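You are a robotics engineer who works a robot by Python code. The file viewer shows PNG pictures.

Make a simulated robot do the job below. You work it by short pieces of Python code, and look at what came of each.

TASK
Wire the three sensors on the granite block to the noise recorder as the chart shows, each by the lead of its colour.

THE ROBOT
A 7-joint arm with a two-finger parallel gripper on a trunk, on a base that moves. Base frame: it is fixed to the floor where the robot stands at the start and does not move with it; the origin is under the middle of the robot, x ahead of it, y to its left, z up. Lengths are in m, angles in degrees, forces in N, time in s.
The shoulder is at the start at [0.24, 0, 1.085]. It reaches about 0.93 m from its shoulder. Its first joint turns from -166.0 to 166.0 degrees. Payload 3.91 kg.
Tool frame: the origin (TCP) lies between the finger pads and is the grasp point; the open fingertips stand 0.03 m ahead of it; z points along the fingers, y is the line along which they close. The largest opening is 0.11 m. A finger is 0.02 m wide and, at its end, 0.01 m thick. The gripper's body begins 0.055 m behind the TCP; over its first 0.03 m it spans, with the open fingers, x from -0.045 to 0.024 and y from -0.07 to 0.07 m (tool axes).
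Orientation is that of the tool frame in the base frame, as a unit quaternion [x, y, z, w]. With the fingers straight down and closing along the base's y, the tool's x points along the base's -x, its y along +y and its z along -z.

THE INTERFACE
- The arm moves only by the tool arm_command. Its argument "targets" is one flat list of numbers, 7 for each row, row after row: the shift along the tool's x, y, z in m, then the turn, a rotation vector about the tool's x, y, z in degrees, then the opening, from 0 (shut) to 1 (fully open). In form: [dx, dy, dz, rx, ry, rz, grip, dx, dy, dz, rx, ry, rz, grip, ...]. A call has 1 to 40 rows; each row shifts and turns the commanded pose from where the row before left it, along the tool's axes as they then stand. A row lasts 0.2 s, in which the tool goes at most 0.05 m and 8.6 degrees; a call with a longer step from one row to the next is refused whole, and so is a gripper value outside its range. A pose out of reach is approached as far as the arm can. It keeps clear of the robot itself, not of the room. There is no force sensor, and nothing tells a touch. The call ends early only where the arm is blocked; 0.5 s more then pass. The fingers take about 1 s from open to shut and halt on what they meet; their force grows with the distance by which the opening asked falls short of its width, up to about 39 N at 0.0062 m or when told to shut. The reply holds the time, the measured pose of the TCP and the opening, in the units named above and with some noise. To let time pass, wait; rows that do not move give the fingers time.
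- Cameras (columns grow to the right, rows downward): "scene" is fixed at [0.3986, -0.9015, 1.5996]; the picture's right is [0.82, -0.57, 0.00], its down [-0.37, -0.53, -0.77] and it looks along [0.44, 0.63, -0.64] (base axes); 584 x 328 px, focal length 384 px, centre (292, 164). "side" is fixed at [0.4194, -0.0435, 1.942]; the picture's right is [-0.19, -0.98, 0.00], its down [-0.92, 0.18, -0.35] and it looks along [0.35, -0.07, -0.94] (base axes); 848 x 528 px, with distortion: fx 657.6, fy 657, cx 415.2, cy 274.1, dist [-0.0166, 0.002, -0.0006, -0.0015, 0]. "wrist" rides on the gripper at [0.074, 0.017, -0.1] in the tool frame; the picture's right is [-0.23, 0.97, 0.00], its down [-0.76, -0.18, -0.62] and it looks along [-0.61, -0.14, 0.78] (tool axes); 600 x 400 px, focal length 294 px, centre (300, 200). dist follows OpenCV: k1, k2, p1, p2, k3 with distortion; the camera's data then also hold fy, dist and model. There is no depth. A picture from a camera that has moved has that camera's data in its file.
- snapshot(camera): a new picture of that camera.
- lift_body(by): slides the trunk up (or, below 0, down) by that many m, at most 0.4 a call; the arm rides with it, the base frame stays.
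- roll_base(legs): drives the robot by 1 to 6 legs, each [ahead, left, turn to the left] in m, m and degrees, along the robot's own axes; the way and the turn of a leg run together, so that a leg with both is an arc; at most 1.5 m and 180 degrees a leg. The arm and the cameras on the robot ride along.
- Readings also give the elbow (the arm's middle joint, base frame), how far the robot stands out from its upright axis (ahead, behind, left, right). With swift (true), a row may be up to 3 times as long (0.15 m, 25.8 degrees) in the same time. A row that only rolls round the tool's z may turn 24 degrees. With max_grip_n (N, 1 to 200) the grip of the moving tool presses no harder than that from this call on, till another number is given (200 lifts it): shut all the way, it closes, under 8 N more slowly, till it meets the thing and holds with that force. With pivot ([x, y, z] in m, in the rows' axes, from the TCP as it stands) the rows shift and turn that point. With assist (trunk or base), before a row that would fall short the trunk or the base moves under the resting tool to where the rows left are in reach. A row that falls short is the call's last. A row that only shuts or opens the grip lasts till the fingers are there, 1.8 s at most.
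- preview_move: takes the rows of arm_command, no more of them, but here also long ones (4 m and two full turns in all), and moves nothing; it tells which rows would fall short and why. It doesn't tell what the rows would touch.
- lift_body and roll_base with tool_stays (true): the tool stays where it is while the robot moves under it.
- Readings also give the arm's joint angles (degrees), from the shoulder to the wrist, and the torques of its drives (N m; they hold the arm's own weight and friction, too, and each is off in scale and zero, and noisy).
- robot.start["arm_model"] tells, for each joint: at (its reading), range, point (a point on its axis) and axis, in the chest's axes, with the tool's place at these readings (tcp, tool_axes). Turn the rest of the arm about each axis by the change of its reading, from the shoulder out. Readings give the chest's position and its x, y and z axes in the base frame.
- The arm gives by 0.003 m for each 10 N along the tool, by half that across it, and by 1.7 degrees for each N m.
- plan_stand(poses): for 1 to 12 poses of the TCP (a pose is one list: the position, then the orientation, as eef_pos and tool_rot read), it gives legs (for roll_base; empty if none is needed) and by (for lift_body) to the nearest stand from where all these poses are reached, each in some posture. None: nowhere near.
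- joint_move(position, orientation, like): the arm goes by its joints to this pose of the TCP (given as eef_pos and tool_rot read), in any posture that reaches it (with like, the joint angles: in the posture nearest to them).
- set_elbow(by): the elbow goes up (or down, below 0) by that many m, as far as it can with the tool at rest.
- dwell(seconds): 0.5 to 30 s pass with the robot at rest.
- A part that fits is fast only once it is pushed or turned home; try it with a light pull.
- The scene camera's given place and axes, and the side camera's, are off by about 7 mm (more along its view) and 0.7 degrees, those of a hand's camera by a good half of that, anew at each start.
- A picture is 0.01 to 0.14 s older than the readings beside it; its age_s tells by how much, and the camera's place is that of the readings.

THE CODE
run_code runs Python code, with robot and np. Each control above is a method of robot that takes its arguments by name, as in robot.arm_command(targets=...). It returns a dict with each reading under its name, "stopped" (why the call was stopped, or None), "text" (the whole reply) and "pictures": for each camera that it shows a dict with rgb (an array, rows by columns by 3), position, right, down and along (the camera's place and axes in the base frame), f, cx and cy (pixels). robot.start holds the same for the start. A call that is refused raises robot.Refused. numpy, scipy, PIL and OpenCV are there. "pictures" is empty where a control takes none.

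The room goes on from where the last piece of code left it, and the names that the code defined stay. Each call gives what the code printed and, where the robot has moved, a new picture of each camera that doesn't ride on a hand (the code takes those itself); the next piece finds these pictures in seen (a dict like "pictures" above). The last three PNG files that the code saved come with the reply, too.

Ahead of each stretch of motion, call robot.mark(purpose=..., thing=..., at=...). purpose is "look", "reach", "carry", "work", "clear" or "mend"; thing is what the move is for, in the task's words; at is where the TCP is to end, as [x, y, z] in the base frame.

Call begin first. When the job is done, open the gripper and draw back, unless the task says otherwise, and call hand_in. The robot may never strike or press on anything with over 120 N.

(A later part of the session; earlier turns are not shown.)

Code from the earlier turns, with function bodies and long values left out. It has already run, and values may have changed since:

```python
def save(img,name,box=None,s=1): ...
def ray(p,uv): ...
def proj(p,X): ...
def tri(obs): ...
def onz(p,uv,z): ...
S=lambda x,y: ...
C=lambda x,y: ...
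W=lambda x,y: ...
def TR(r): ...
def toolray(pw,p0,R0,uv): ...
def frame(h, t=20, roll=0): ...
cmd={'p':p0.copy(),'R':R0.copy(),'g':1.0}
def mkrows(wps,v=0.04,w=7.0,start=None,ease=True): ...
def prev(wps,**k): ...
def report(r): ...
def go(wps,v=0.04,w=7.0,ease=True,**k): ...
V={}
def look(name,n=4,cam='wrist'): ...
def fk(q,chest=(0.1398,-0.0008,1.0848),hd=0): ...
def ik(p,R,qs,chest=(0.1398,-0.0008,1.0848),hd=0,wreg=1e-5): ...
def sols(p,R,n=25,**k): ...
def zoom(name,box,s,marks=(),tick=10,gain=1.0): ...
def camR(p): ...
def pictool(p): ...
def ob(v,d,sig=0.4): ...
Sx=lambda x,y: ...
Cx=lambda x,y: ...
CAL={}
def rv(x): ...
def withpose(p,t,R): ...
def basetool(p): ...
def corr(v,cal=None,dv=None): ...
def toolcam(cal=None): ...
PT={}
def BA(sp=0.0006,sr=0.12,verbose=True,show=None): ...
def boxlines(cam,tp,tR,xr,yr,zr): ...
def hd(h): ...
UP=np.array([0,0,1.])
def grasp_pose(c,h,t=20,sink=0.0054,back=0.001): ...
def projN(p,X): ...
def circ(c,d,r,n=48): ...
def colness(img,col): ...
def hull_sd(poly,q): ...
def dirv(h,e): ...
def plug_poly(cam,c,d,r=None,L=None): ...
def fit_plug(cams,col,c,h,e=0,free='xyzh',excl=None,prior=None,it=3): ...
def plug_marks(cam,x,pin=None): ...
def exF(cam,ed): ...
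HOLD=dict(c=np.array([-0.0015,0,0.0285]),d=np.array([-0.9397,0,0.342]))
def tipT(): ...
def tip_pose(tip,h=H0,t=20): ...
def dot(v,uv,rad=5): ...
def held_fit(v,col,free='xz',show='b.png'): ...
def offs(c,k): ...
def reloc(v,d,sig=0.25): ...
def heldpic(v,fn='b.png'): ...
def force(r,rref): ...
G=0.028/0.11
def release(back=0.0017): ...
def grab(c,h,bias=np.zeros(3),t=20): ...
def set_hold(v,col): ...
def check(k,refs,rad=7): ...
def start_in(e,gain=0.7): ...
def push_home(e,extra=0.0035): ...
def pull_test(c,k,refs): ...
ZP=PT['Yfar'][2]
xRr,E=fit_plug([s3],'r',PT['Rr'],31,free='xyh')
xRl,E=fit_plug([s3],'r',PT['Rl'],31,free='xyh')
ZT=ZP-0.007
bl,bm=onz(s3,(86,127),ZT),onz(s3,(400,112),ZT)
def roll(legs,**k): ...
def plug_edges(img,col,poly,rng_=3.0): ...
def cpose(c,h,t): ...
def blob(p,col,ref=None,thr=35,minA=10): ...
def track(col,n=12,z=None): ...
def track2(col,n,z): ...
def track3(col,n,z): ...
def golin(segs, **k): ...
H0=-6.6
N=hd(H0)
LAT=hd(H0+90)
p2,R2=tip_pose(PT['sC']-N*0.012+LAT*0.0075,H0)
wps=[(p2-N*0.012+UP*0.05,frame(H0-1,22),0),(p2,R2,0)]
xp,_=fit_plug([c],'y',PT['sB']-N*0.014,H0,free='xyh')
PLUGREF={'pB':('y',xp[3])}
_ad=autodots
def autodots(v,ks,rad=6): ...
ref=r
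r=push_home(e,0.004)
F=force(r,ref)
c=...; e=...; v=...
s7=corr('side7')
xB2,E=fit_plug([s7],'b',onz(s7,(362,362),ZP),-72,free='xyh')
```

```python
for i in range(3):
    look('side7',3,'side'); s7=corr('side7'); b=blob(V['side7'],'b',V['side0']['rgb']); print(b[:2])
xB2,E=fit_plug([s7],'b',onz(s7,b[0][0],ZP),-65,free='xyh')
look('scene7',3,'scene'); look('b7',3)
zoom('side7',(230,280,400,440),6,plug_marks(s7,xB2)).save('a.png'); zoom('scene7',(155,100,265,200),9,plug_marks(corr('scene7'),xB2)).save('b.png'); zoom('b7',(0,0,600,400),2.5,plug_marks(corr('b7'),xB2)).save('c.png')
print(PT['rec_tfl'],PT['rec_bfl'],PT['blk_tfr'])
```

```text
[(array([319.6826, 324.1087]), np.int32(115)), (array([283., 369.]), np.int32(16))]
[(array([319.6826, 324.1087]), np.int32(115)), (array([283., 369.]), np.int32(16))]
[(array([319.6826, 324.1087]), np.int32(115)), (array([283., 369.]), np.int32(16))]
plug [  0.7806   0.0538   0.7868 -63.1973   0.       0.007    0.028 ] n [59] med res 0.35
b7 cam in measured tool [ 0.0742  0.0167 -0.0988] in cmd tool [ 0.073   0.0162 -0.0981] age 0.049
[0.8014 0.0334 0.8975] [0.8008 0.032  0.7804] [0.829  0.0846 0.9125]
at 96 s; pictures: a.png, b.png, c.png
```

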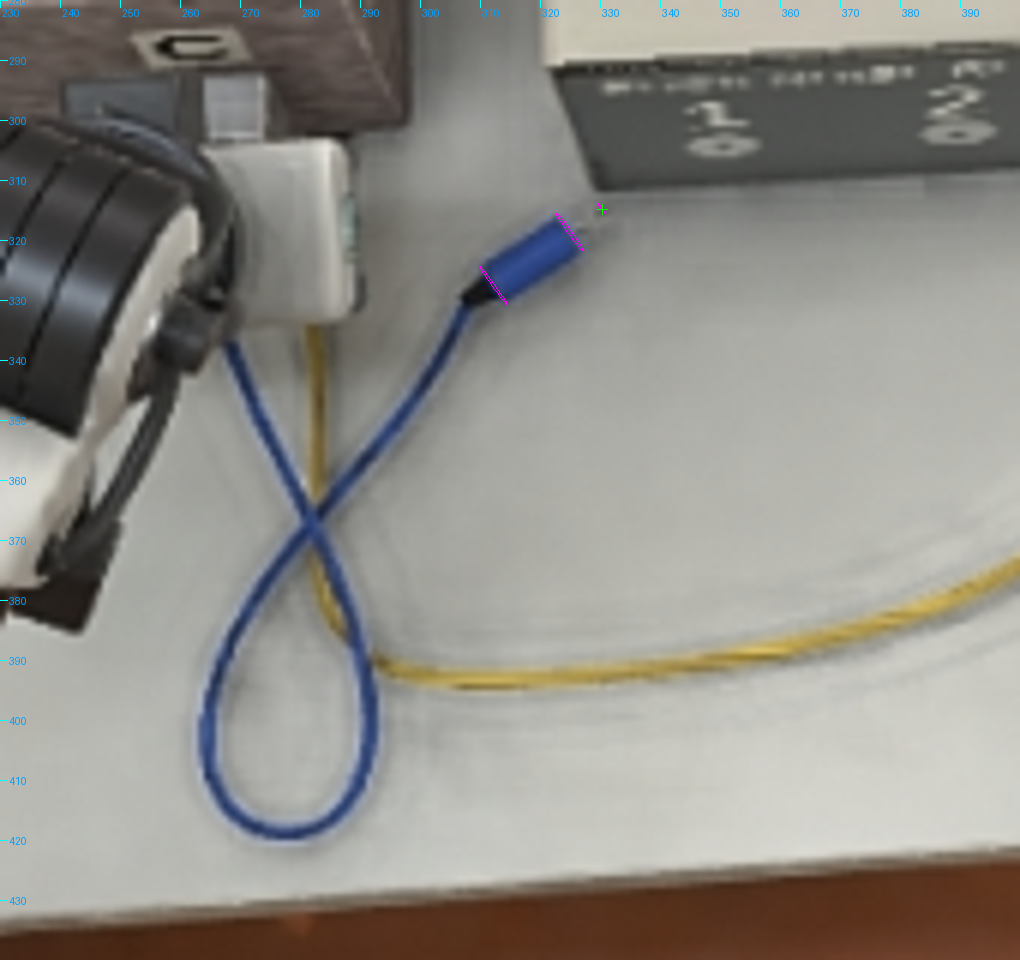

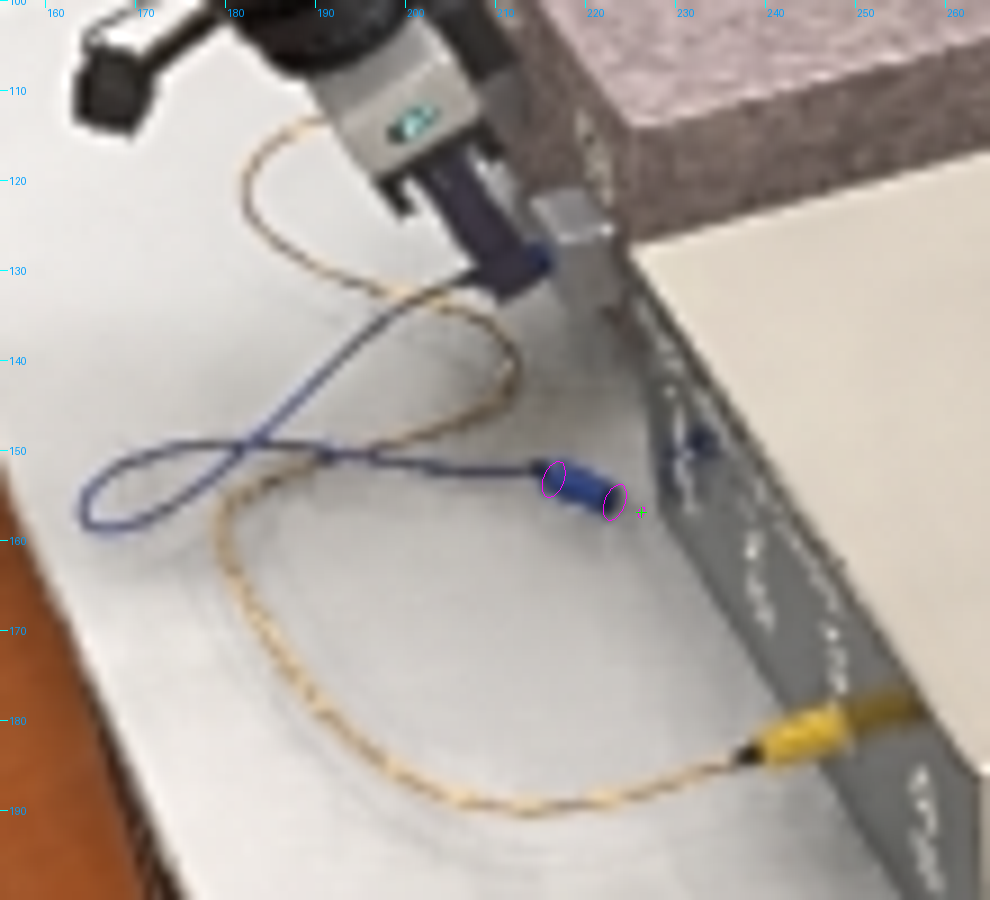

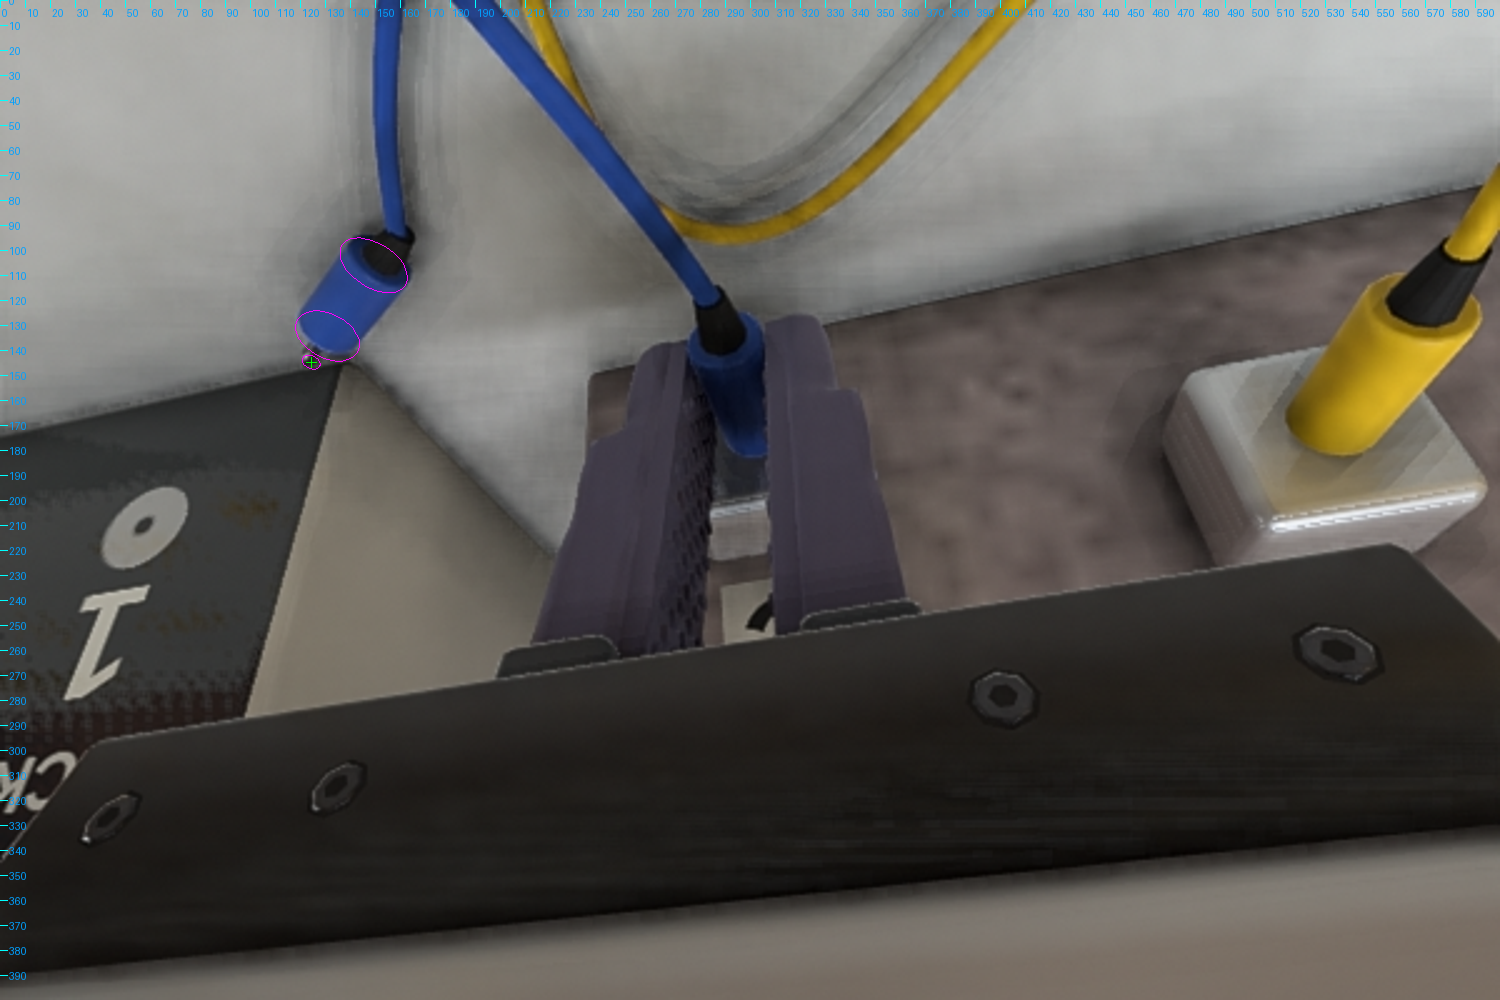

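```python
def boxpts(xr,yr,zr,st=0.004):
    ax=[np.linspace(a,b,max(2,int(abs(b-a)/st)+1)) for a,b in (xr,yr,zr)]; g=np.stack(np.meshgrid(*ax,indexing='ij'),-1)
    m=np.zeros(g.shape[:3],bool); m[[0,-1]]=m[:,[0,-1]]=m[:,:,[0,-1]]=True; return g[m]
def handpts(g):
    H={}
    H['fingers']=np.vstack([boxpts((-.01,.01),(s*g/2,s*(g/2+.011)),(0.0,0.0307)) for s in(1,-1)]+[boxpts((-.011,.011),(s*g/2,s*(g/2+.018)),(-0.06,0.003)) for s in(1,-1)])
    H['body']=boxpts((-.024,.024),(-.057,.057),(-.108,-.055)); H['front']=boxpts((-.045,-.024),(-.02,.02),(-.115,-.06))
    H['flange']=boxpts((-.036,.036),(-.036,.036),(-.16,-.108),0.008); H['wrist']=boxpts((-.055,.055),(-.055,.055),(-.25,-.16),0.01)
    H['camera']=boxpts((.068,.108),(0.0,.04),(-.135,-.092),0.006)
    return H
def obb(c0,h,dx,dy,z0,z1): return (np.array(c0[:2]),hd(h)[:2],hd(h+90)[:2],dx,dy,z0,z1)
WORLD=dict(rec=obb(PT['rec_bfr'],-6.95,(0,0.217),(0,0.297),ZT,0.898),blk=obb(PT['blk_tfr'],-6.6,(0,0.201),(0,0.301),ZT,0.913))
for k in ['sA','sB','sC']: WORLD[k]=obb(PT[k],-6.6,(0,0.025),(-0.018,0.018),PT[k][2]-0.018,PT[k][2]+0.018)
def plugbox(k,h): return obb(PT[k],h,(-0.04,0),(-0.007,0.007),PT[k][2]-0.007,PT[k][2]+0.007)
WORLD['pB']=plugbox('sB',-6.6); WORLD['pC']=plugbox('sC',-6.6); WORLD['p3']=plugbox('ch3',-6.9)
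def sdbox(P_,b):
    c0,u,v_,dx,dy,z0,z1=b; d=P_[:,:2]-c0; q=np.c_[d@u,d@v_,P_[:,2]]; lo=np.array([dx[0],dy[0],z0]); hi=np.array([dx[1],dy[1],z1])
    e=np.maximum(lo-q,q-hi); return np.linalg.norm(np.maximum(e,0),axis=1)+np.minimum(e.max(1),0)
def clear(p,R,g,skip=()):
    out=[]
    for n,X in handpts(g).items():
        Y=X@R.T+p
        for k,b in WORLD.items():
            if k not in skip: out.append((round(sdbox(Y,b).min()*1e3,1),n,k))
    return sorted(out)[:3]
def pathclear(wps,g,skip=(),**k):
    rows,_=mkrows(wps,**k); p=cmd['p'].copy(); R=cmd['R'].copy()
    for r_ in rows:
        p=p+R@r_[:3]; R=R@rv(np.radians(r_[3:6])); print(p,[(float(a),b,c_) for a,b,c_ in clear(p,R,g,skip)[:2]])
cb=corr('b7'); xx,E=fit_plug([corr('w108')],'b',xB2[:3],xB2[3],free='xyh')
for h in [-63,-57,-52,-47]:
    for t in [20,24]:
        pg,Rg=grasp_pose(xx[:3],h,t); print(h,t,[(float(a),b,c_) for a,b,c_ in clear(pg,Rg,0.028)])
```

```text
plug [  0.7801   0.0549   0.7868 -65.7304   0.       0.007    0.028 ] n [150] med res 0.13
-63 20 [(2.0, 'body', 'blk'), (11.8, 'body', 'sC'), (18.3, 'front', 'rec')]
-63 24 [(5.4, 'body', 'blk'), (10.7, 'body', 'sC'), (18.6, 'body', 'pC')]
-57 20 [(6.2, 'body', 'blk'), (15.7, 'body', 'sC'), (19.1, 'front', 'rec')]
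-57 24 [(10.2, 'body', 'blk'), (15.4, 'body', 'sC'), (18.6, 'body', 'pC')]
-52 20 [(10.1, 'body', 'blk'), (18.6, 'body', 'sC'), (19.4, 'front', 'rec')]
-52 24 [(14.4, 'body', 'blk'), (18.6, 'body', 'pC'), (18.8, 'body', 'sC')]
-47 20 [(14.2, 'body', 'blk'), (19.5, 'front', 'rec'), (21.5, 'body', 'sC')]
-47 24 [(18.6, 'body', 'pC'), (18.9, 'body', 'blk'), (22.0, 'body', 'sC')]
at 96 s; pictures: none, as the robot has not moved
```

```python
pg,Rg=grasp_pose(xx[:3],-54)
robot.mark(purpose='clear',thing='blue plug in sensor C',at=[float(a) for a in cmd['p']-N*0.01+UP*0.035])
r=release()
wps=[(cmd['p']-N*0.012+UP*0.034,cmd['R'],G),(np.array([0.765,0.085,0.885]),frame(-35),G),(pg+UP*0.035-hd(-54)*0.002-N*0.002,Rg,G)]
pathclear(wps,0.028,v=0.022,w=6.5); prev(wps,v=0.022,w=6.5)
```

```text
t 97.0 stopped None p [0.7877 0.1392 0.8562] err mm [ 0.3099 -2.4569 -0.5039] rot err [-0.01  0.04  0.08] grip 0.0284
  q [-68.2, 75.5, 83.1, 102.6, -68.4, -81.6, -25.9] tau [0.95, 16.39, -8.68, 1.67, 0.19, 0.52, 0.02] elbow [0.4, 0.3087, 0.9943] trunk [-0.6, 0.083]
[0.7829 0.1422 0.8696] [(6.1, 'fingers', 'pC'), (10.3, 'fingers', 'sC')]
[0.7776 0.1399 0.8829] [(16.3, 'fingers', 'pC'), (19.0, 'fingers', 'sC')]
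[0.7736 0.1313 0.8888] [(21.2, 'fingers', 'pC'), (23.4, 'fingers', 'sC')]
[0.7711 0.1187 0.8883] [(20.8, 'fingers', 'pC'), (22.1, 'fingers', 'sC')]
[0.7687 0.1055 0.887 ] [(20.3, 'fingers', 'sC'), (20.5, 'fingers', 'pC')]
[0.7668 0.0931 0.8845] [(24.5, 'fingers', 'sC'), (26.3, 'fingers', 'pC')]
[0.7663 0.0831 0.878 ] [(31.2, 'fingers', 'sC'), (32.1, 'fingers', 'blk')]
[0.7675 0.0757 0.8672] [(26.3, 'body', 'blk'), (30.2, 'fingers', 'blk')]
[0.769  0.0701 0.8563] [(15.8, 'body', 'blk'), (28.2, 'fingers', 'blk')]
[0.7701 0.0661 0.8486] [(11.9, 'body', 'blk'), (26.0, 'fingers', 'rec')]
10 every row is in reach
at 97 s; pictures: scene, side
```

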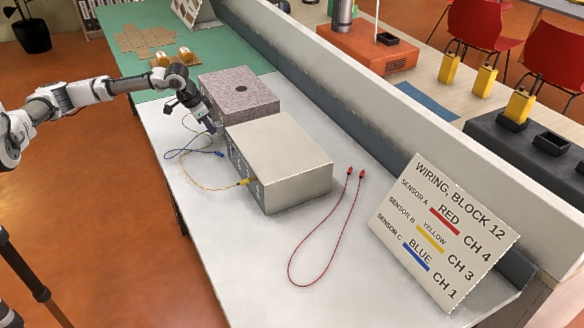

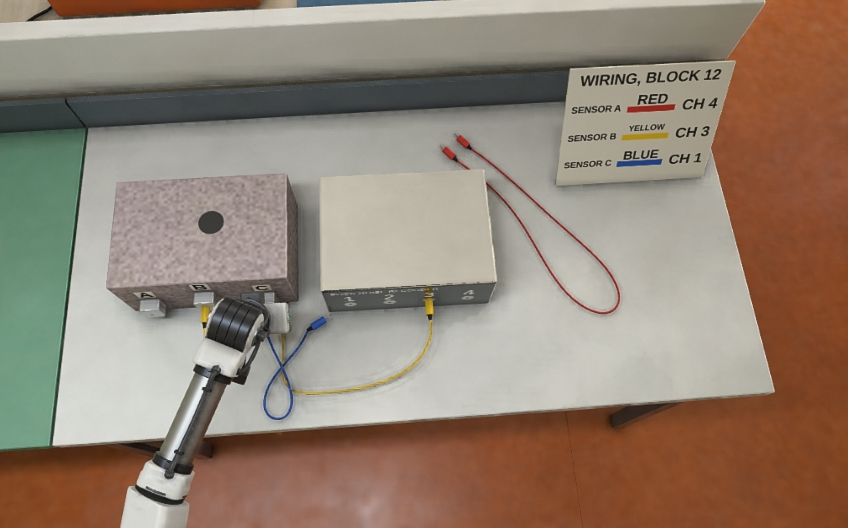

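```python
robot.mark(purpose='reach',thing='blue lead, second plug',at=[float(a) for a in pg])
r=go(wps,v=0.022,w=6.5)
look('b8',6); c=reloc('b8',_ad('b8',['ch1','ch2'],5)); x,E=fit_plug([c],'b',xx[:3],xx[3],free='xyh'); print('tool-cmd',(c['tp']-cmd['p'])*1e3)
zoom('b8',(0,0,600,400),2.5,plug_marks(c,x)+[proj(c,PT[k]) for k in ['ch1','ch2','rec_bfl']]).save('a.png')
```

```text
t 99.5 stopped None p [0.7699 0.0644 0.8479] err mm [-0.2333 -1.6994 -0.7309] rot err [0.01 0.1  0.13] grip 0.0284
  q [-64.5, 74.0, 82.9, 101.7, -82.0, -81.1, 18.9] tau [0.41, 16.33, -8.74, 2.41, -0.16, 0.53, 0.01] elbow [0.4183, 0.2969, 0.9883] trunk [-0.6, 0.083]
b8 cam in measured tool [ 0.0726  0.0185 -0.1013] in cmd tool [ 0.0717  0.0172 -0.1002] age 0.021
reloc [-0.26 -0.57 -0.27] [ 0.3  -0.03 -0.23] res [ 0.48  0.82 -0.64 -1.02]
plug [  0.7802   0.0553   0.7868 -66.1651   0.       0.007    0.028 ] n [161] med res 0.14
tool-cmd [ 0.0704 -1.9112 -0.4717]
at 99 s; pictures: scene, side, a.png
```

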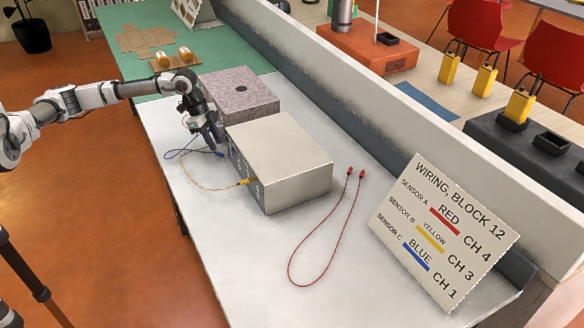

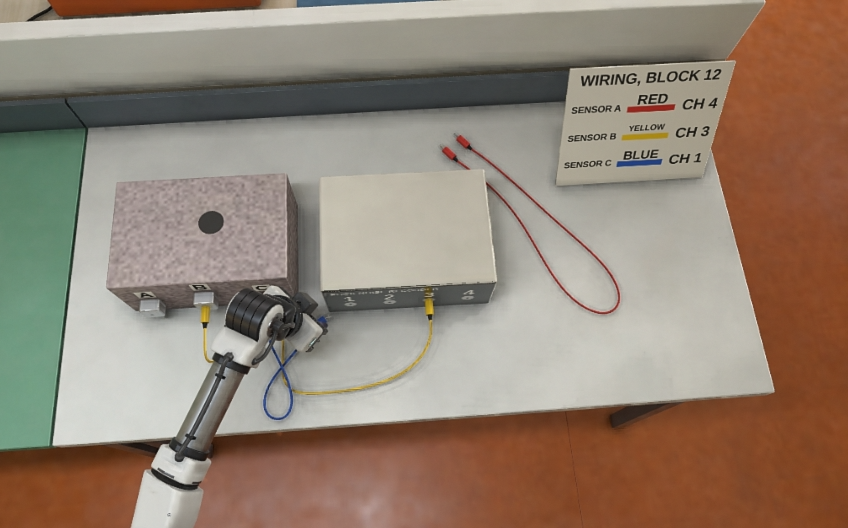

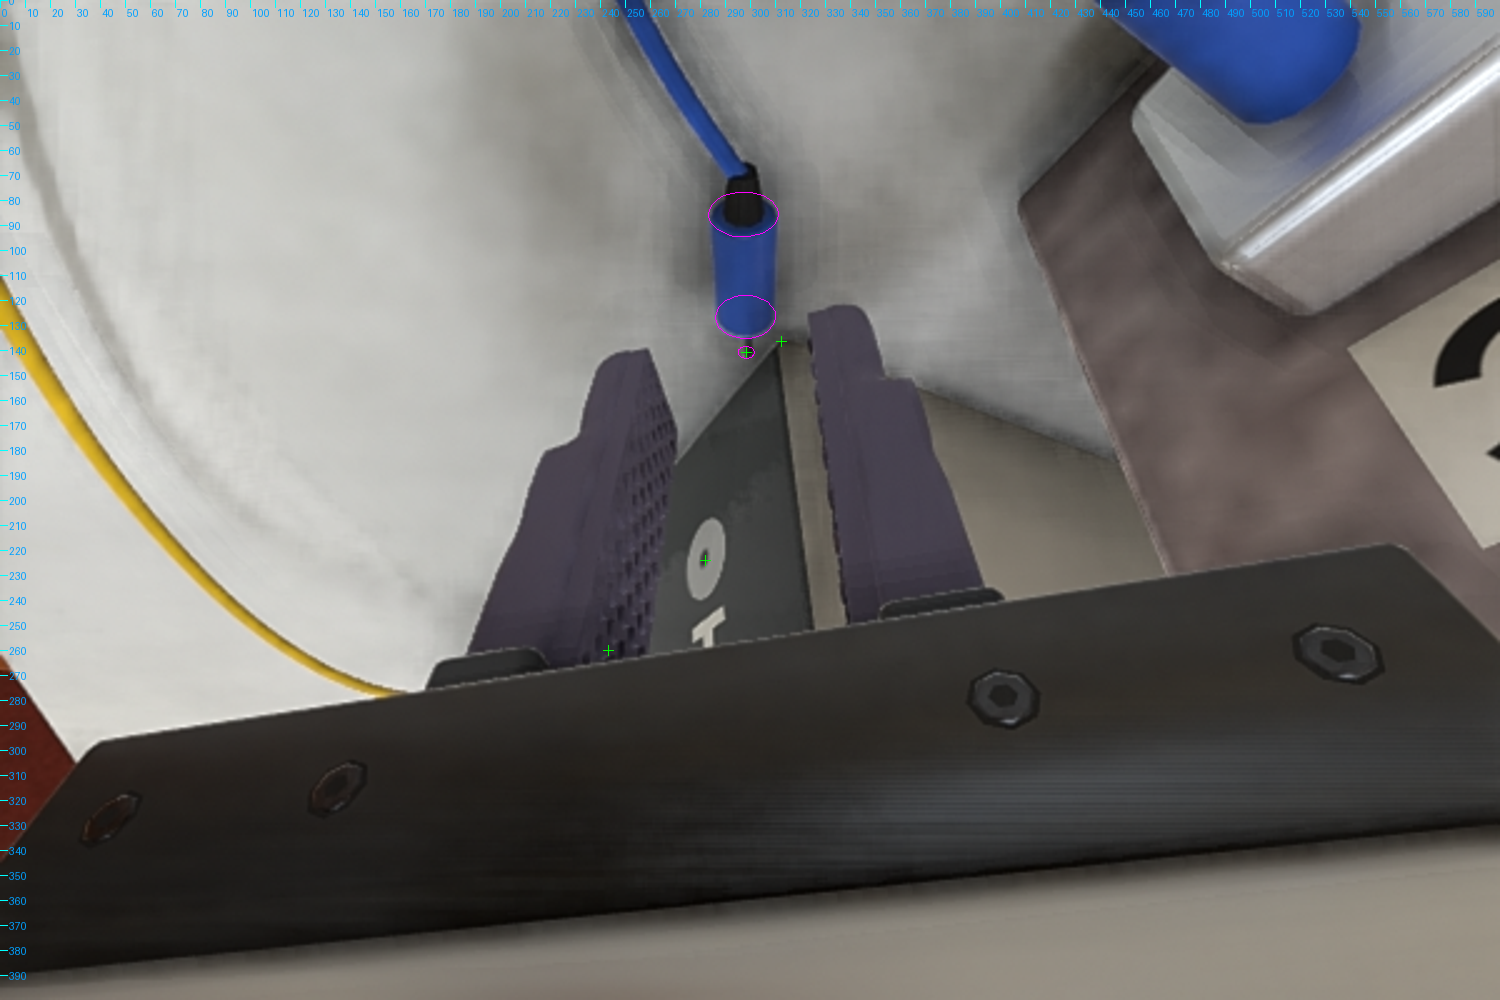

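```python
CAL['dv'].pop('b8'); c=reloc('b8',_ad('b8',['ch1'],4)); x,E=fit_plug([c],'b',xx[:3],xx[3],free='xyh'); b=c['tp']-cmd['p']; print(b*1e3)
cB2=x[:3].copy(); hB2=-55.5
print(clear(*grasp_pose(cB2,hB2),0.028))
r=grab(cB2,hB2,b*[0.9,0.9,0]+[0,0,-0.0002])
look('b9',6); c=corr('b9')
x,E=fit_plug([c],'b',cB2,hB2,free='xyh',excl=exF); print('in tool',c['tR'].T@(x[:3]-c['tp']),c['tR'].T@dirv(x[3],x[4]))
HOLD['c']=c['tR'].T@(x[:3]-c['tp']); set_hold('b9','b'); heldpic('b9')
```

```text
reloc [-0.34 -0.18  0.09] [-0.    0.   -0.01] res [-0.02  0.01]
plug [  0.7804   0.055    0.7868 -65.9548   0.       0.007    0.028 ] n [161] med res 0.14
[-0.0103 -1.5235 -0.109 ]
[(np.float64(7.1), 'body', 'blk'), (np.float64(16.5), 'body', 'sC'), (np.float64(19.0), 'front', 'rec')]
t 101.3 stopped None p [0.7726 0.0643 0.8144] err mm [-1.2195 -1.5624  0.8691] rot err [-0.07  0.13 -0.05] grip 0.0123
  q [-64.2, 71.4, 85.7, 99.5, -79.9, -78.6, 22.3] tau [0.91, 16.66, -8.69, 2.52, -0.22, 0.48, 0.03] elbow [0.416, 0.2924, 0.9737] trunk [-0.6, 0.083]
b9 cam in measured tool [ 0.073   0.0168 -0.0993] in cmd tool [ 0.0722  0.0152 -0.0999] age 0.041
plug [  0.7803   0.0529   0.7868 -54.9082   0.       0.007    0.028 ] n [68] med res 0.14
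in tool [-0.0036  0.      0.0301] [-0.9406  0.0108  0.3392]
plug [ 0.0136  0.     -0.027   0.3796 -0.6632  0.007   0.028 ] n [66] med res 0.09
held c [-0.0036  0.      0.0301] h,e [ 0.3796 -0.6632] tip [-0.0279  0.0002  0.0392] prev tip [-0.0277 -0.0002  0.0398]
at 101 s; pictures: scene, side, b.png
```

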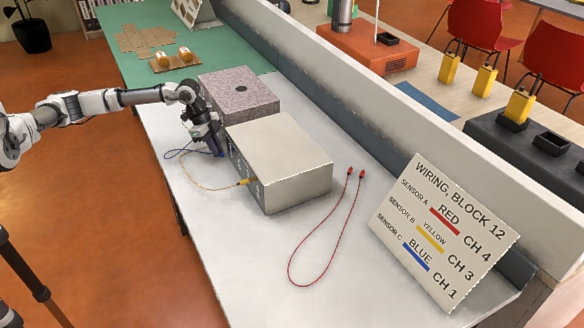

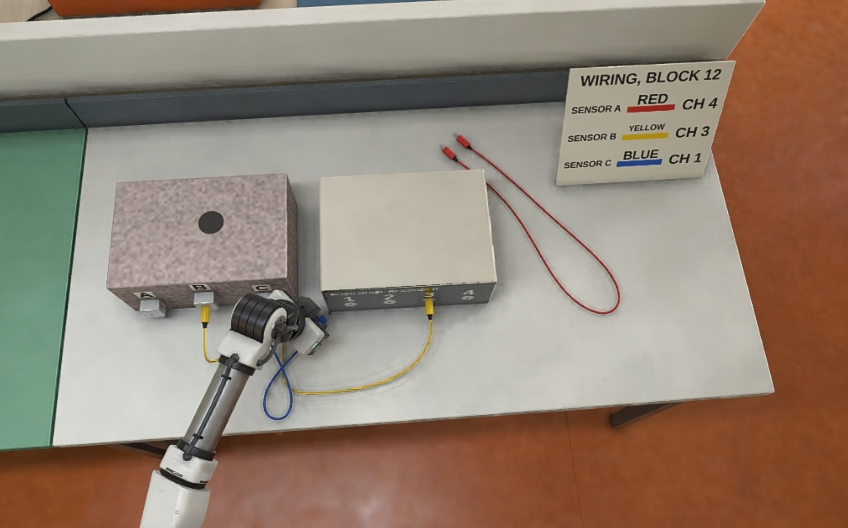

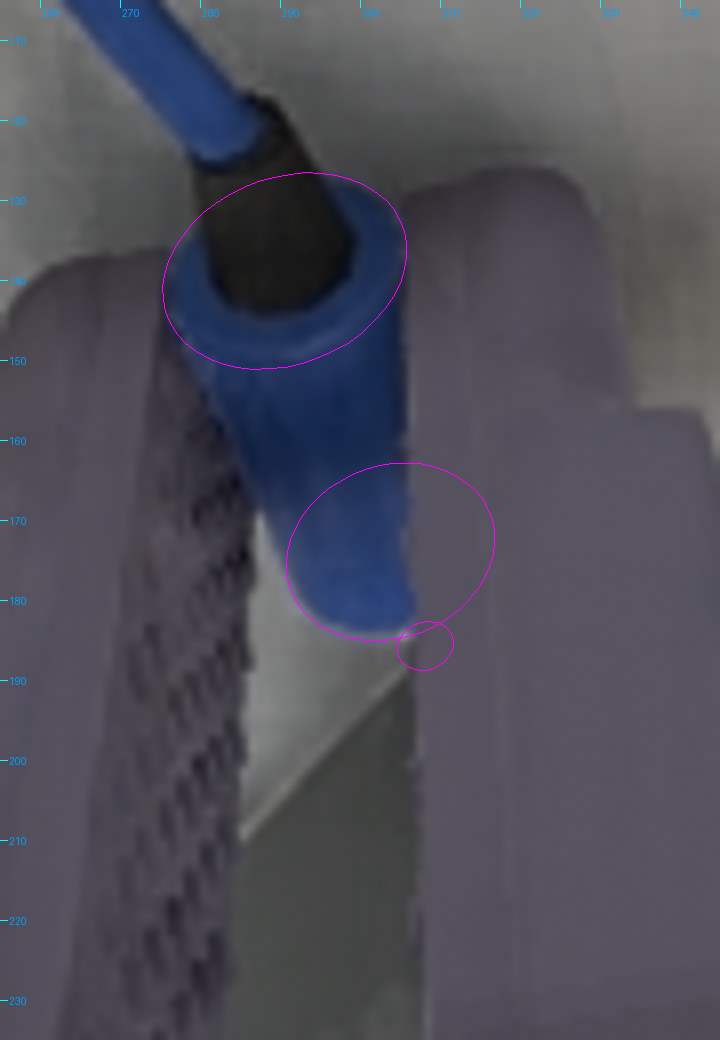

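```python
H0=-6.95; N=hd(H0); LAT=hd(H0+90)
bias=np.array([-0.0004,-0.0012,-0.0003])
p2,R2=tip_pose(PT['ch1']-N*0.012+LAT*0.0085-bias,H0); print(p2)
wps=[(cmd['p']-N*0.018+UP*0.02,frame(-50),0),(p2-N*0.01+LAT*0.018+UP*0.002,frame(-17),0),(p2,R2,0)]
rows,_=mkrows(wps,v=0.018,w=6.5); p=cmd['p'].copy(); R=cmd['R'].copy(); mins=[]
for r_ in rows:
    p=p+R@r_[:3]; R=R@rv(np.radians(r_[3:6])); mins.append((float(clear(p,R,0.014)[0][0]),round(float(sdbox((p+R@tipT())[None],WORLD['rec'])[0])*1e3,1)))
print(mins); assert np.min(mins)>6
robot.mark(purpose='carry',thing='blue lead, second plug to channel 1',at=[float(a) for a in tip_pose(PT['ch1']+N*0.012,H0)[0]])
r=go(wps,v=0.018,w=6.5)
look('b10',6); c=corr('b10'); zoom('b10',(0,0,600,400),2.5,[proj(c,PT[k]) for k in ['ch1','ch2']]).save('a.png'); heldpic('b10')
```

```text
[0.7435 0.0059 0.8512]
[(15.1, 10.0), (25.0, 16.1), (33.0, 19.0), (32.8, 19.6), (33.0, 20.3), (34.5, 21.3), (37.0, 22.3), (37.9, 21.1), (36.0, 17.3), (33.3, 13.6)]
t 103.7 stopped None p [0.7431 0.0049 0.8527] err mm [-0.4441 -1.041   1.4652] rot err [-0.27  0.05 -0.08] grip 0.0123
  q [-60.1, 71.7, 84.9, 116.2, -61.1, -88.3, -45.6] tau [1.34, 14.27, -8.6, 2.03, 0.27, 0.36, 0.02] elbow [0.4378, 0.2814, 0.9763] trunk [-0.6, 0.083]
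b10 cam in measured tool [ 0.0735  0.0165 -0.0998] in cmd tool [ 0.0732  0.0159 -0.1012] age 0.045
at 104 s; pictures: scene, side, a.png, b.png
```

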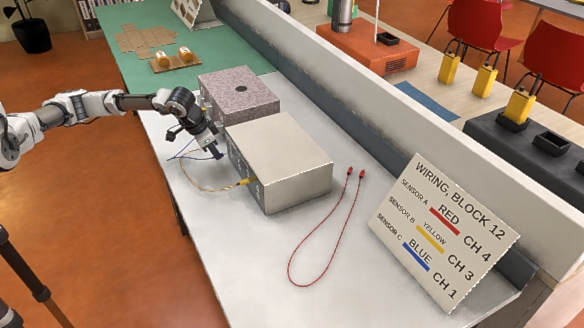

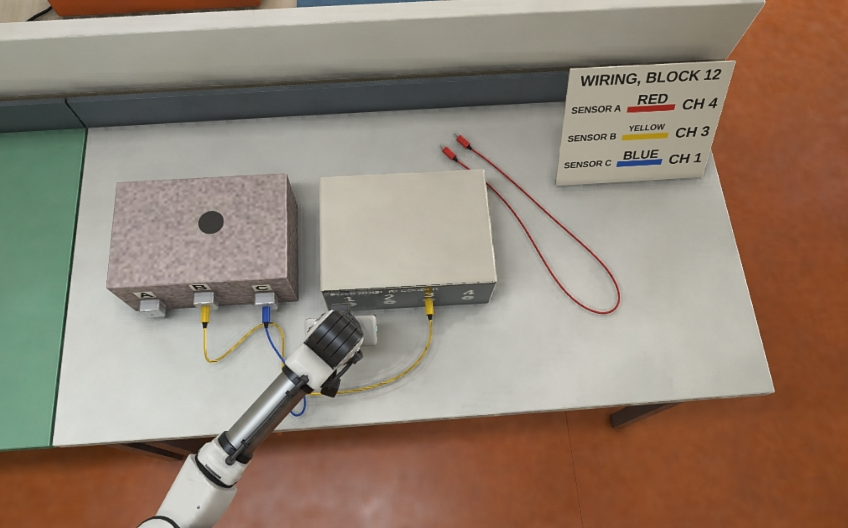

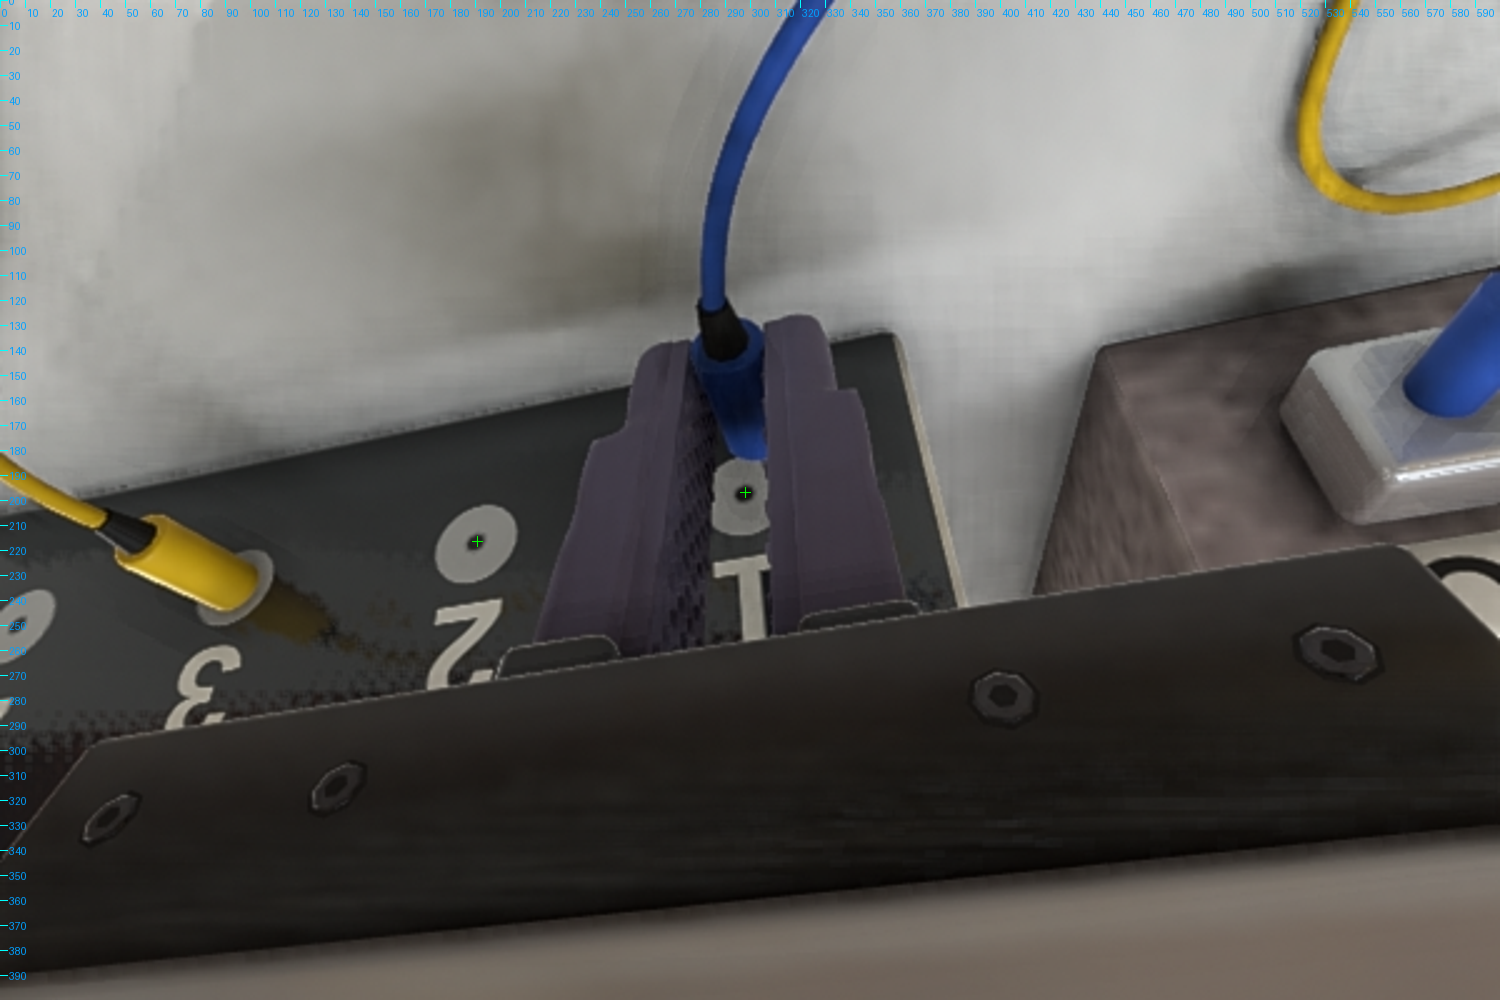

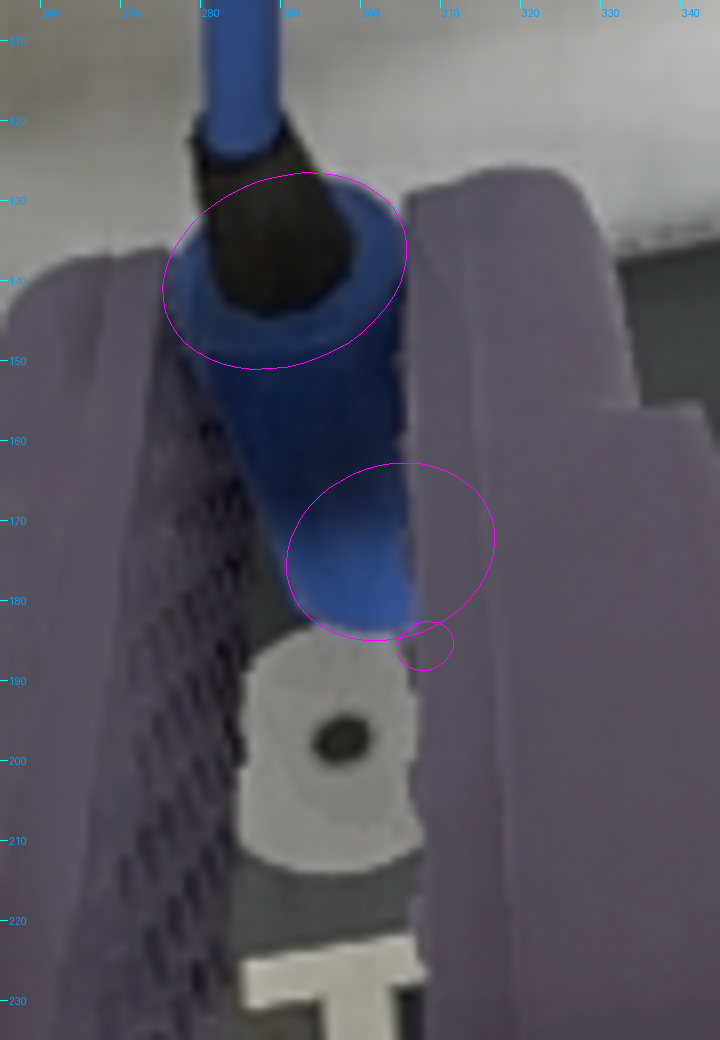

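```python
c=reloc('b10',{k:dot('b10',proj(c,PT[k]),r_) for k,r_ in [('ch1',6),('ch2',6),('ch4',5)]}); e=offs(c,'ch1')
xp,_=fit_plug([c],'y',PT['ch3']-N*0.014,H0,free='xyh'); print((xp[:3]-(PT['ch3']-N*0.014))*1e3); PT['p3']=xp[:3]; PLUGREF['p3']=('y',xp[3])
r=go([(cmd['p']+e-N*0.003,cmd['R'],0)],v=0.005); ref=r
v,c,e=check('ch1',['ch2','p3'],6.5)
if np.linalg.norm(e-N*(e@N))<0.002:
    robot.mark(purpose='work',thing='push the blue plug into channel 1',at=[float(a) for a in cmd['p']+N*0.015])
    r=start_in(e); force(r,ref); v,c,e=check('ch1',['ch2','p3'],6.5); heldpic(v)
```

```text
reloc [ 0.42  0.13 -0.56] [0.03 0.   0.04] res [-0.04  0.01  0.03 -0.02  0.03 -0.01]
to hole: along 11.71 lat -8.62 up -0.91 mm
plug [ 0.7628 -0.1473  0.8236 -8.1547  0.      0.007   0.028 ] n [164] med res 0.2
[0.3358 0.071  0.    ]
t 104.8 stopped None p [ 0.7505 -0.0048  0.8511] err mm [-0.649  -1.1335  0.7746] rot err [-0.27  0.05 -0.08] grip 0.0123
  q [-58.1, 72.8, 85.0, 114.9, -61.7, -87.7, -46.6] tau [1.25, 14.48, -8.25, 2.4, 0.28, 0.33, 0.0] elbow [0.4471, 0.2762, 0.9786] trunk [-0.6, 0.083]
w109 cam in measured tool [ 0.0746  0.0165 -0.1008] in cmd tool [ 0.0748  0.0158 -0.1017] age 0.047
plug [ 0.762  -0.1479  0.8236 -8.1547  0.      0.007   0.028 ] n [171] med res 0.2
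reloc [ 0.79  0.36 -0.09] [ 0.01 -0.01  0.05] res [-0.02 -0.    0.06  0.01]
to hole: along 3.49 lat -0.14 up -0.20 mm
w109 tool-cmd [-0.54 -0.82  0.84]
t 106.0 stopped None p [ 0.7582 -0.0062  0.8505] err mm [-2.3545 -1.2855  0.3178] rot err [-0.06  0.04  0.07] grip 0.0123
  q [-57.0, 72.9, 84.6, 113.1, -61.7, -87.6, -46.0] tau [2.47, 14.73, -8.55, 1.62, 0.3, 1.09, 0.12] elbow [0.4536, 0.2708, 0.9799] trunk [-0.6, 0.083]
push force along 3.1 lat -2.0 up -0.9
w110 cam in measured tool [ 0.073   0.0168 -0.1007] in cmd tool [ 0.0749  0.0152 -0.1018] age 0.032
plug [ 0.7613 -0.1471  0.8236 -8.1547  0.      0.007   0.028 ] n [185] med res 0.16
reloc [0.85 0.73 0.43] [-0.02 -0.01  0.04] res [ 0.06 -0.01 -0.01  0.05]
to hole: along -5.05 lat -0.42 up -0.22 mm
w110 tool-cmd [-1.43 -0.52  1.04]
at 106 s; pictures: scene, side, b.png
```

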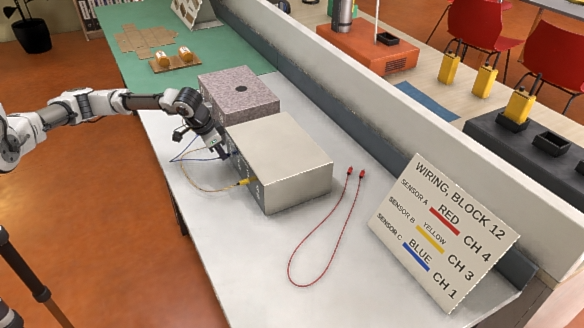

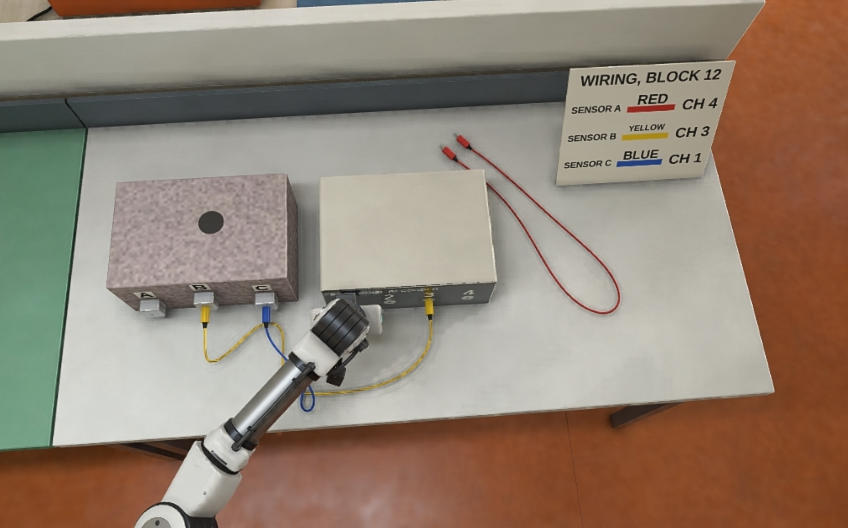

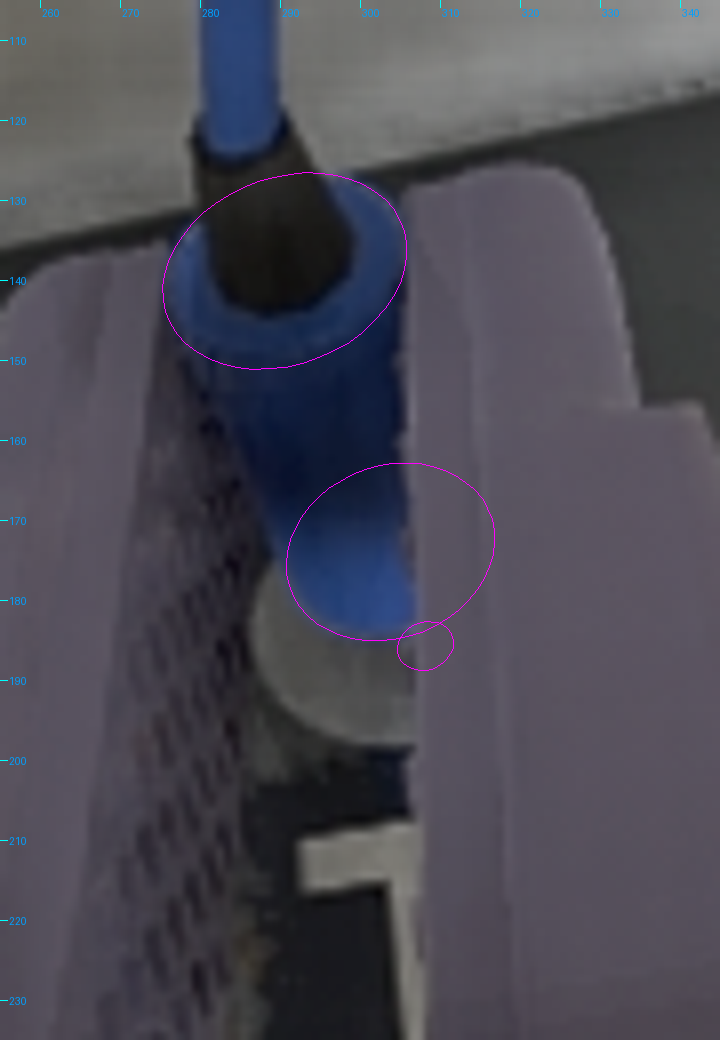

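```python
r=push_home(e,0.004); F=force(r,ref); v,c,e=check('ch1',['ch2','p3'],6.5); heldpic(v)
if e@N<-0.0112 and F@N>8:
    v,c,e=pull_test(c,'ch1',['ch2','p3'])
WORLD['p1']=plugbox('ch1',-6.9)
WORLD['chart']=obb([0.975,-0.445],-97,(0,0.30),(0,0.14),ZT,1.0)
WORLD['wall']=obb(bm,-7.0,(0,0.1),(-0.6,0.8),ZT,1.03)
fl=lambda L:[(float(a),b,c_) for a,b,c_ in L]
for t in [8,10,12,15,20]:
    print(t,'Rl',fl(clear(*grasp_pose(xRl[:3],xRl[3],t),0.028))[:2],'Rl+8',fl(clear(*grasp_pose(xRl[:3],xRl[3]+8,t),0.028))[:1],'Rr',fl(clear(*grasp_pose(xRr[:3],xRr[3],t),0.028))[:1],'ch4',fl(clear(*grasp_pose(PT['ch4']-N*0.014,H0,t),0.028))[:3])
for dx,dy in [(0.22,0),(0.25,0),(0.2,-0.06)]:
    ch=(0.138+dx,dy,1.085); q=np.array([-10,80,85,40,-70,-90,-80.]); print(dx,dy)
    for n,(p,R) in dict(Rl=grasp_pose(xRl[:3],31,12),Rr=grasp_pose(xRr[:3],33,18),mid=(np.array([0.72,-0.36,0.98]),frame(5,15)),ch4=grasp_pose(PT['ch4']-N*0.04,H0,12),front=(np.array([0.70,0.0,1.1]),frame(0,25)),A=grasp_pose(PT['sA']-N*0.04,H0,18)).items():
        q,e_=ik(p,R,q,chest=ch); print('  ',n,q.round(0),round(e_,4),fk(q,ch)[2][3].round(2))
```

```text
t 107.0 stopped None p [ 0.7666 -0.0062  0.8517] err mm [-4.4284 -0.0087  1.5178] rot err [-0.02  0.74  0.07] grip 0.0123
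  q [-55.7, 73.2, 84.1, 111.0, -62.3, -87.8, -45.2] tau [3.85, 17.07, -11.38, 0.26, 2.05, 3.11, 0.12] elbow [0.4594, 0.2653, 0.9849] trunk [-0.6, 0.083]
push force along 14.5 lat -2.8 up 0.8
w111 cam in measured tool [ 0.0736  0.0165 -0.0999] in cmd tool [ 0.0759  0.016  -0.1037] age 0.017
plug [ 0.7627 -0.1474  0.8236 -8.1547  0.      0.007   0.028 ] n [195] med res 0.25
reloc [ 0.1   0.05 -0.03] [-0.01  0.    0.01] res [-0.   -0.03  0.01  0.03]
to hole: along -12.19 lat -0.30 up 0.03 mm
w111 tool-cmd [-4.48 -0.18  1.28]
t 107.6 stopped None p [ 0.7662 -0.0061  0.8513] err mm [ 1.6493 -0.6983  1.1178] rot err [-0.08  0.04  0.18] grip 0.0123
  q [-56.3, 72.9, 84.2, 111.9, -61.6, -87.5, -45.5] tau [1.03, 14.64, -7.85, 3.21, -0.36, 0.21, 0.11] elbow [0.4578, 0.2673, 0.9801] trunk [-0.6, 0.083]
push force along -2.6 lat -1.3 up 0.7
w112 cam in measured tool [ 0.0741  0.0157 -0.1004] in cmd tool [ 0.0721  0.0149 -0.1008] age 0.018
plug [ 0.7627 -0.148   0.8236 -8.1547  0.      0.007   0.028 ] n [195] med res 0.27
reloc [ 0.28  0.39 -0.14] [ 0.01 -0.    0.01] res [ 0.02  0.    0.   -0.01]
to hole: along -12.01 lat -0.33 up -0.16 mm
w112 tool-cmd [ 1.46 -0.96  0.97]
8 Rl [(-6.9, 'camera', 'rec'), (34.1, 'body', 'rec')] Rl+8 [(0.5, 'camera', 'rec')] Rr [(26.7, 'wrist', 'wall')] ch4 [(7.0, 'fingers', 'rec'), (11.1, 'body', 'rec'), (15.5, 'front', 'rec')]
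10 Rl [(-8.5, 'camera', 'rec'), (30.7, 'body', 'rec')] Rl+8 [(1.3, 'camera', 'rec')] Rr [(29.7, 'camera', 'rec')] ch4 [(7.1, 'fingers', 'rec'), (13.4, 'body', 'rec'), (17.0, 'front', 'rec')]
12 Rl [(-9.6, 'camera', 'rec'), (27.2, 'body', 'rec')] Rl+8 [(1.1, 'camera', 'rec')] Rr [(29.7, 'camera', 'rec')] ch4 [(7.1, 'fingers', 'rec'), (15.9, 'body', 'rec'), (18.3, 'front', 'rec')]
15 Rl [(-10.4, 'camera', 'rec'), (22.0, 'body', 'rec')] Rl+8 [(0.4, 'camera', 'rec')] Rr [(29.7, 'camera', 'rec')] ch4 [(7.3, 'fingers', 'rec'), (19.8, 'body', 'rec'), (20.6, 'front', 'rec')]
20 Rl [(-9.7, 'camera', 'rec'), (13.0, 'body', 'rec')] Rl+8 [(1.7, 'camera', 'rec')] Rr [(29.7, 'camera', 'rec')] ch4 [(7.6, 'fingers', 'rec'), (24.8, 'front', 'rec'), (26.7, 'body', 'rec')]
0.22 0
   Rl [ -6.  80.  86.  62. -67. -89. -87.] 0.0 [0.81 0.   1.03]
   Rr [  3.  81.  87.  52. -64. -86. -89.] 0.0 [ 0.81 -0.05  1.03]
   mid [   1.   93.   77.  118.  -86. -108. -122.] 0.0 [ 0.82 -0.04  1.11]
   ch4 [ -28.   86.   95.  141.  -72.  -94. -107.] 0.0 [0.79 0.14 1.05]
   front [-107.  124.   38.  147. -129.  -70.  -57.] 0.0156 [0.39 0.28 1.31]
   A [-110.   97.   99.  116.  -92.  -61.    2.] 0.0 [0.37 0.35 1.12]
0.25 0
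   Rl [ -9.  79.  86.  71. -66. -91. -93.] 0.0 [0.84 0.02 1.02]
   Rr [ -1.  81.  88.  63. -63. -89. -95.] 0.0 [ 0.84 -0.03  1.03]
   mid [   4.   93.   77.  121.  -87. -110. -127.] 0.0 [ 0.84 -0.06  1.11]
   ch4 [ -25.   86.   96.  145.  -72.  -95. -112.] 0.0 [0.83 0.12 1.05]
   front [-114.  124.   32.  147. -136.  -71.  -53.] 0.0308 [0.39 0.27 1.31]
   A [-115.   97.   99.  120.  -92.  -61.    3.] 0.0 [0.37 0.34 1.12]
0.2 -0.06
   Rl [-12.  80.  86.  64. -67. -88. -83.] 0.0 [ 0.79 -0.02  1.02]
   Rr [ -4.  81.  87.  56. -63. -86. -86.] 0.0 [ 0.8  -0.07  1.03]
   mid [ -10.   93.   76.  126.  -87. -107. -119.] 0.0 [ 0.8  -0.03  1.11]
   ch4 [-41.  87.  96. 145. -71. -91. -97.] 0.0 [0.73 0.15 1.06]
   front [ -77.   85.   37.  147. -109. -114.  -68.] 0.0 [0.54 0.29 1.08]
   A [-104.   63.   73.  104.  -71.  -94.   15.] 0.0 [0.39 0.26 0.93]
at 108 s; pictures: scene, side, b.png
```

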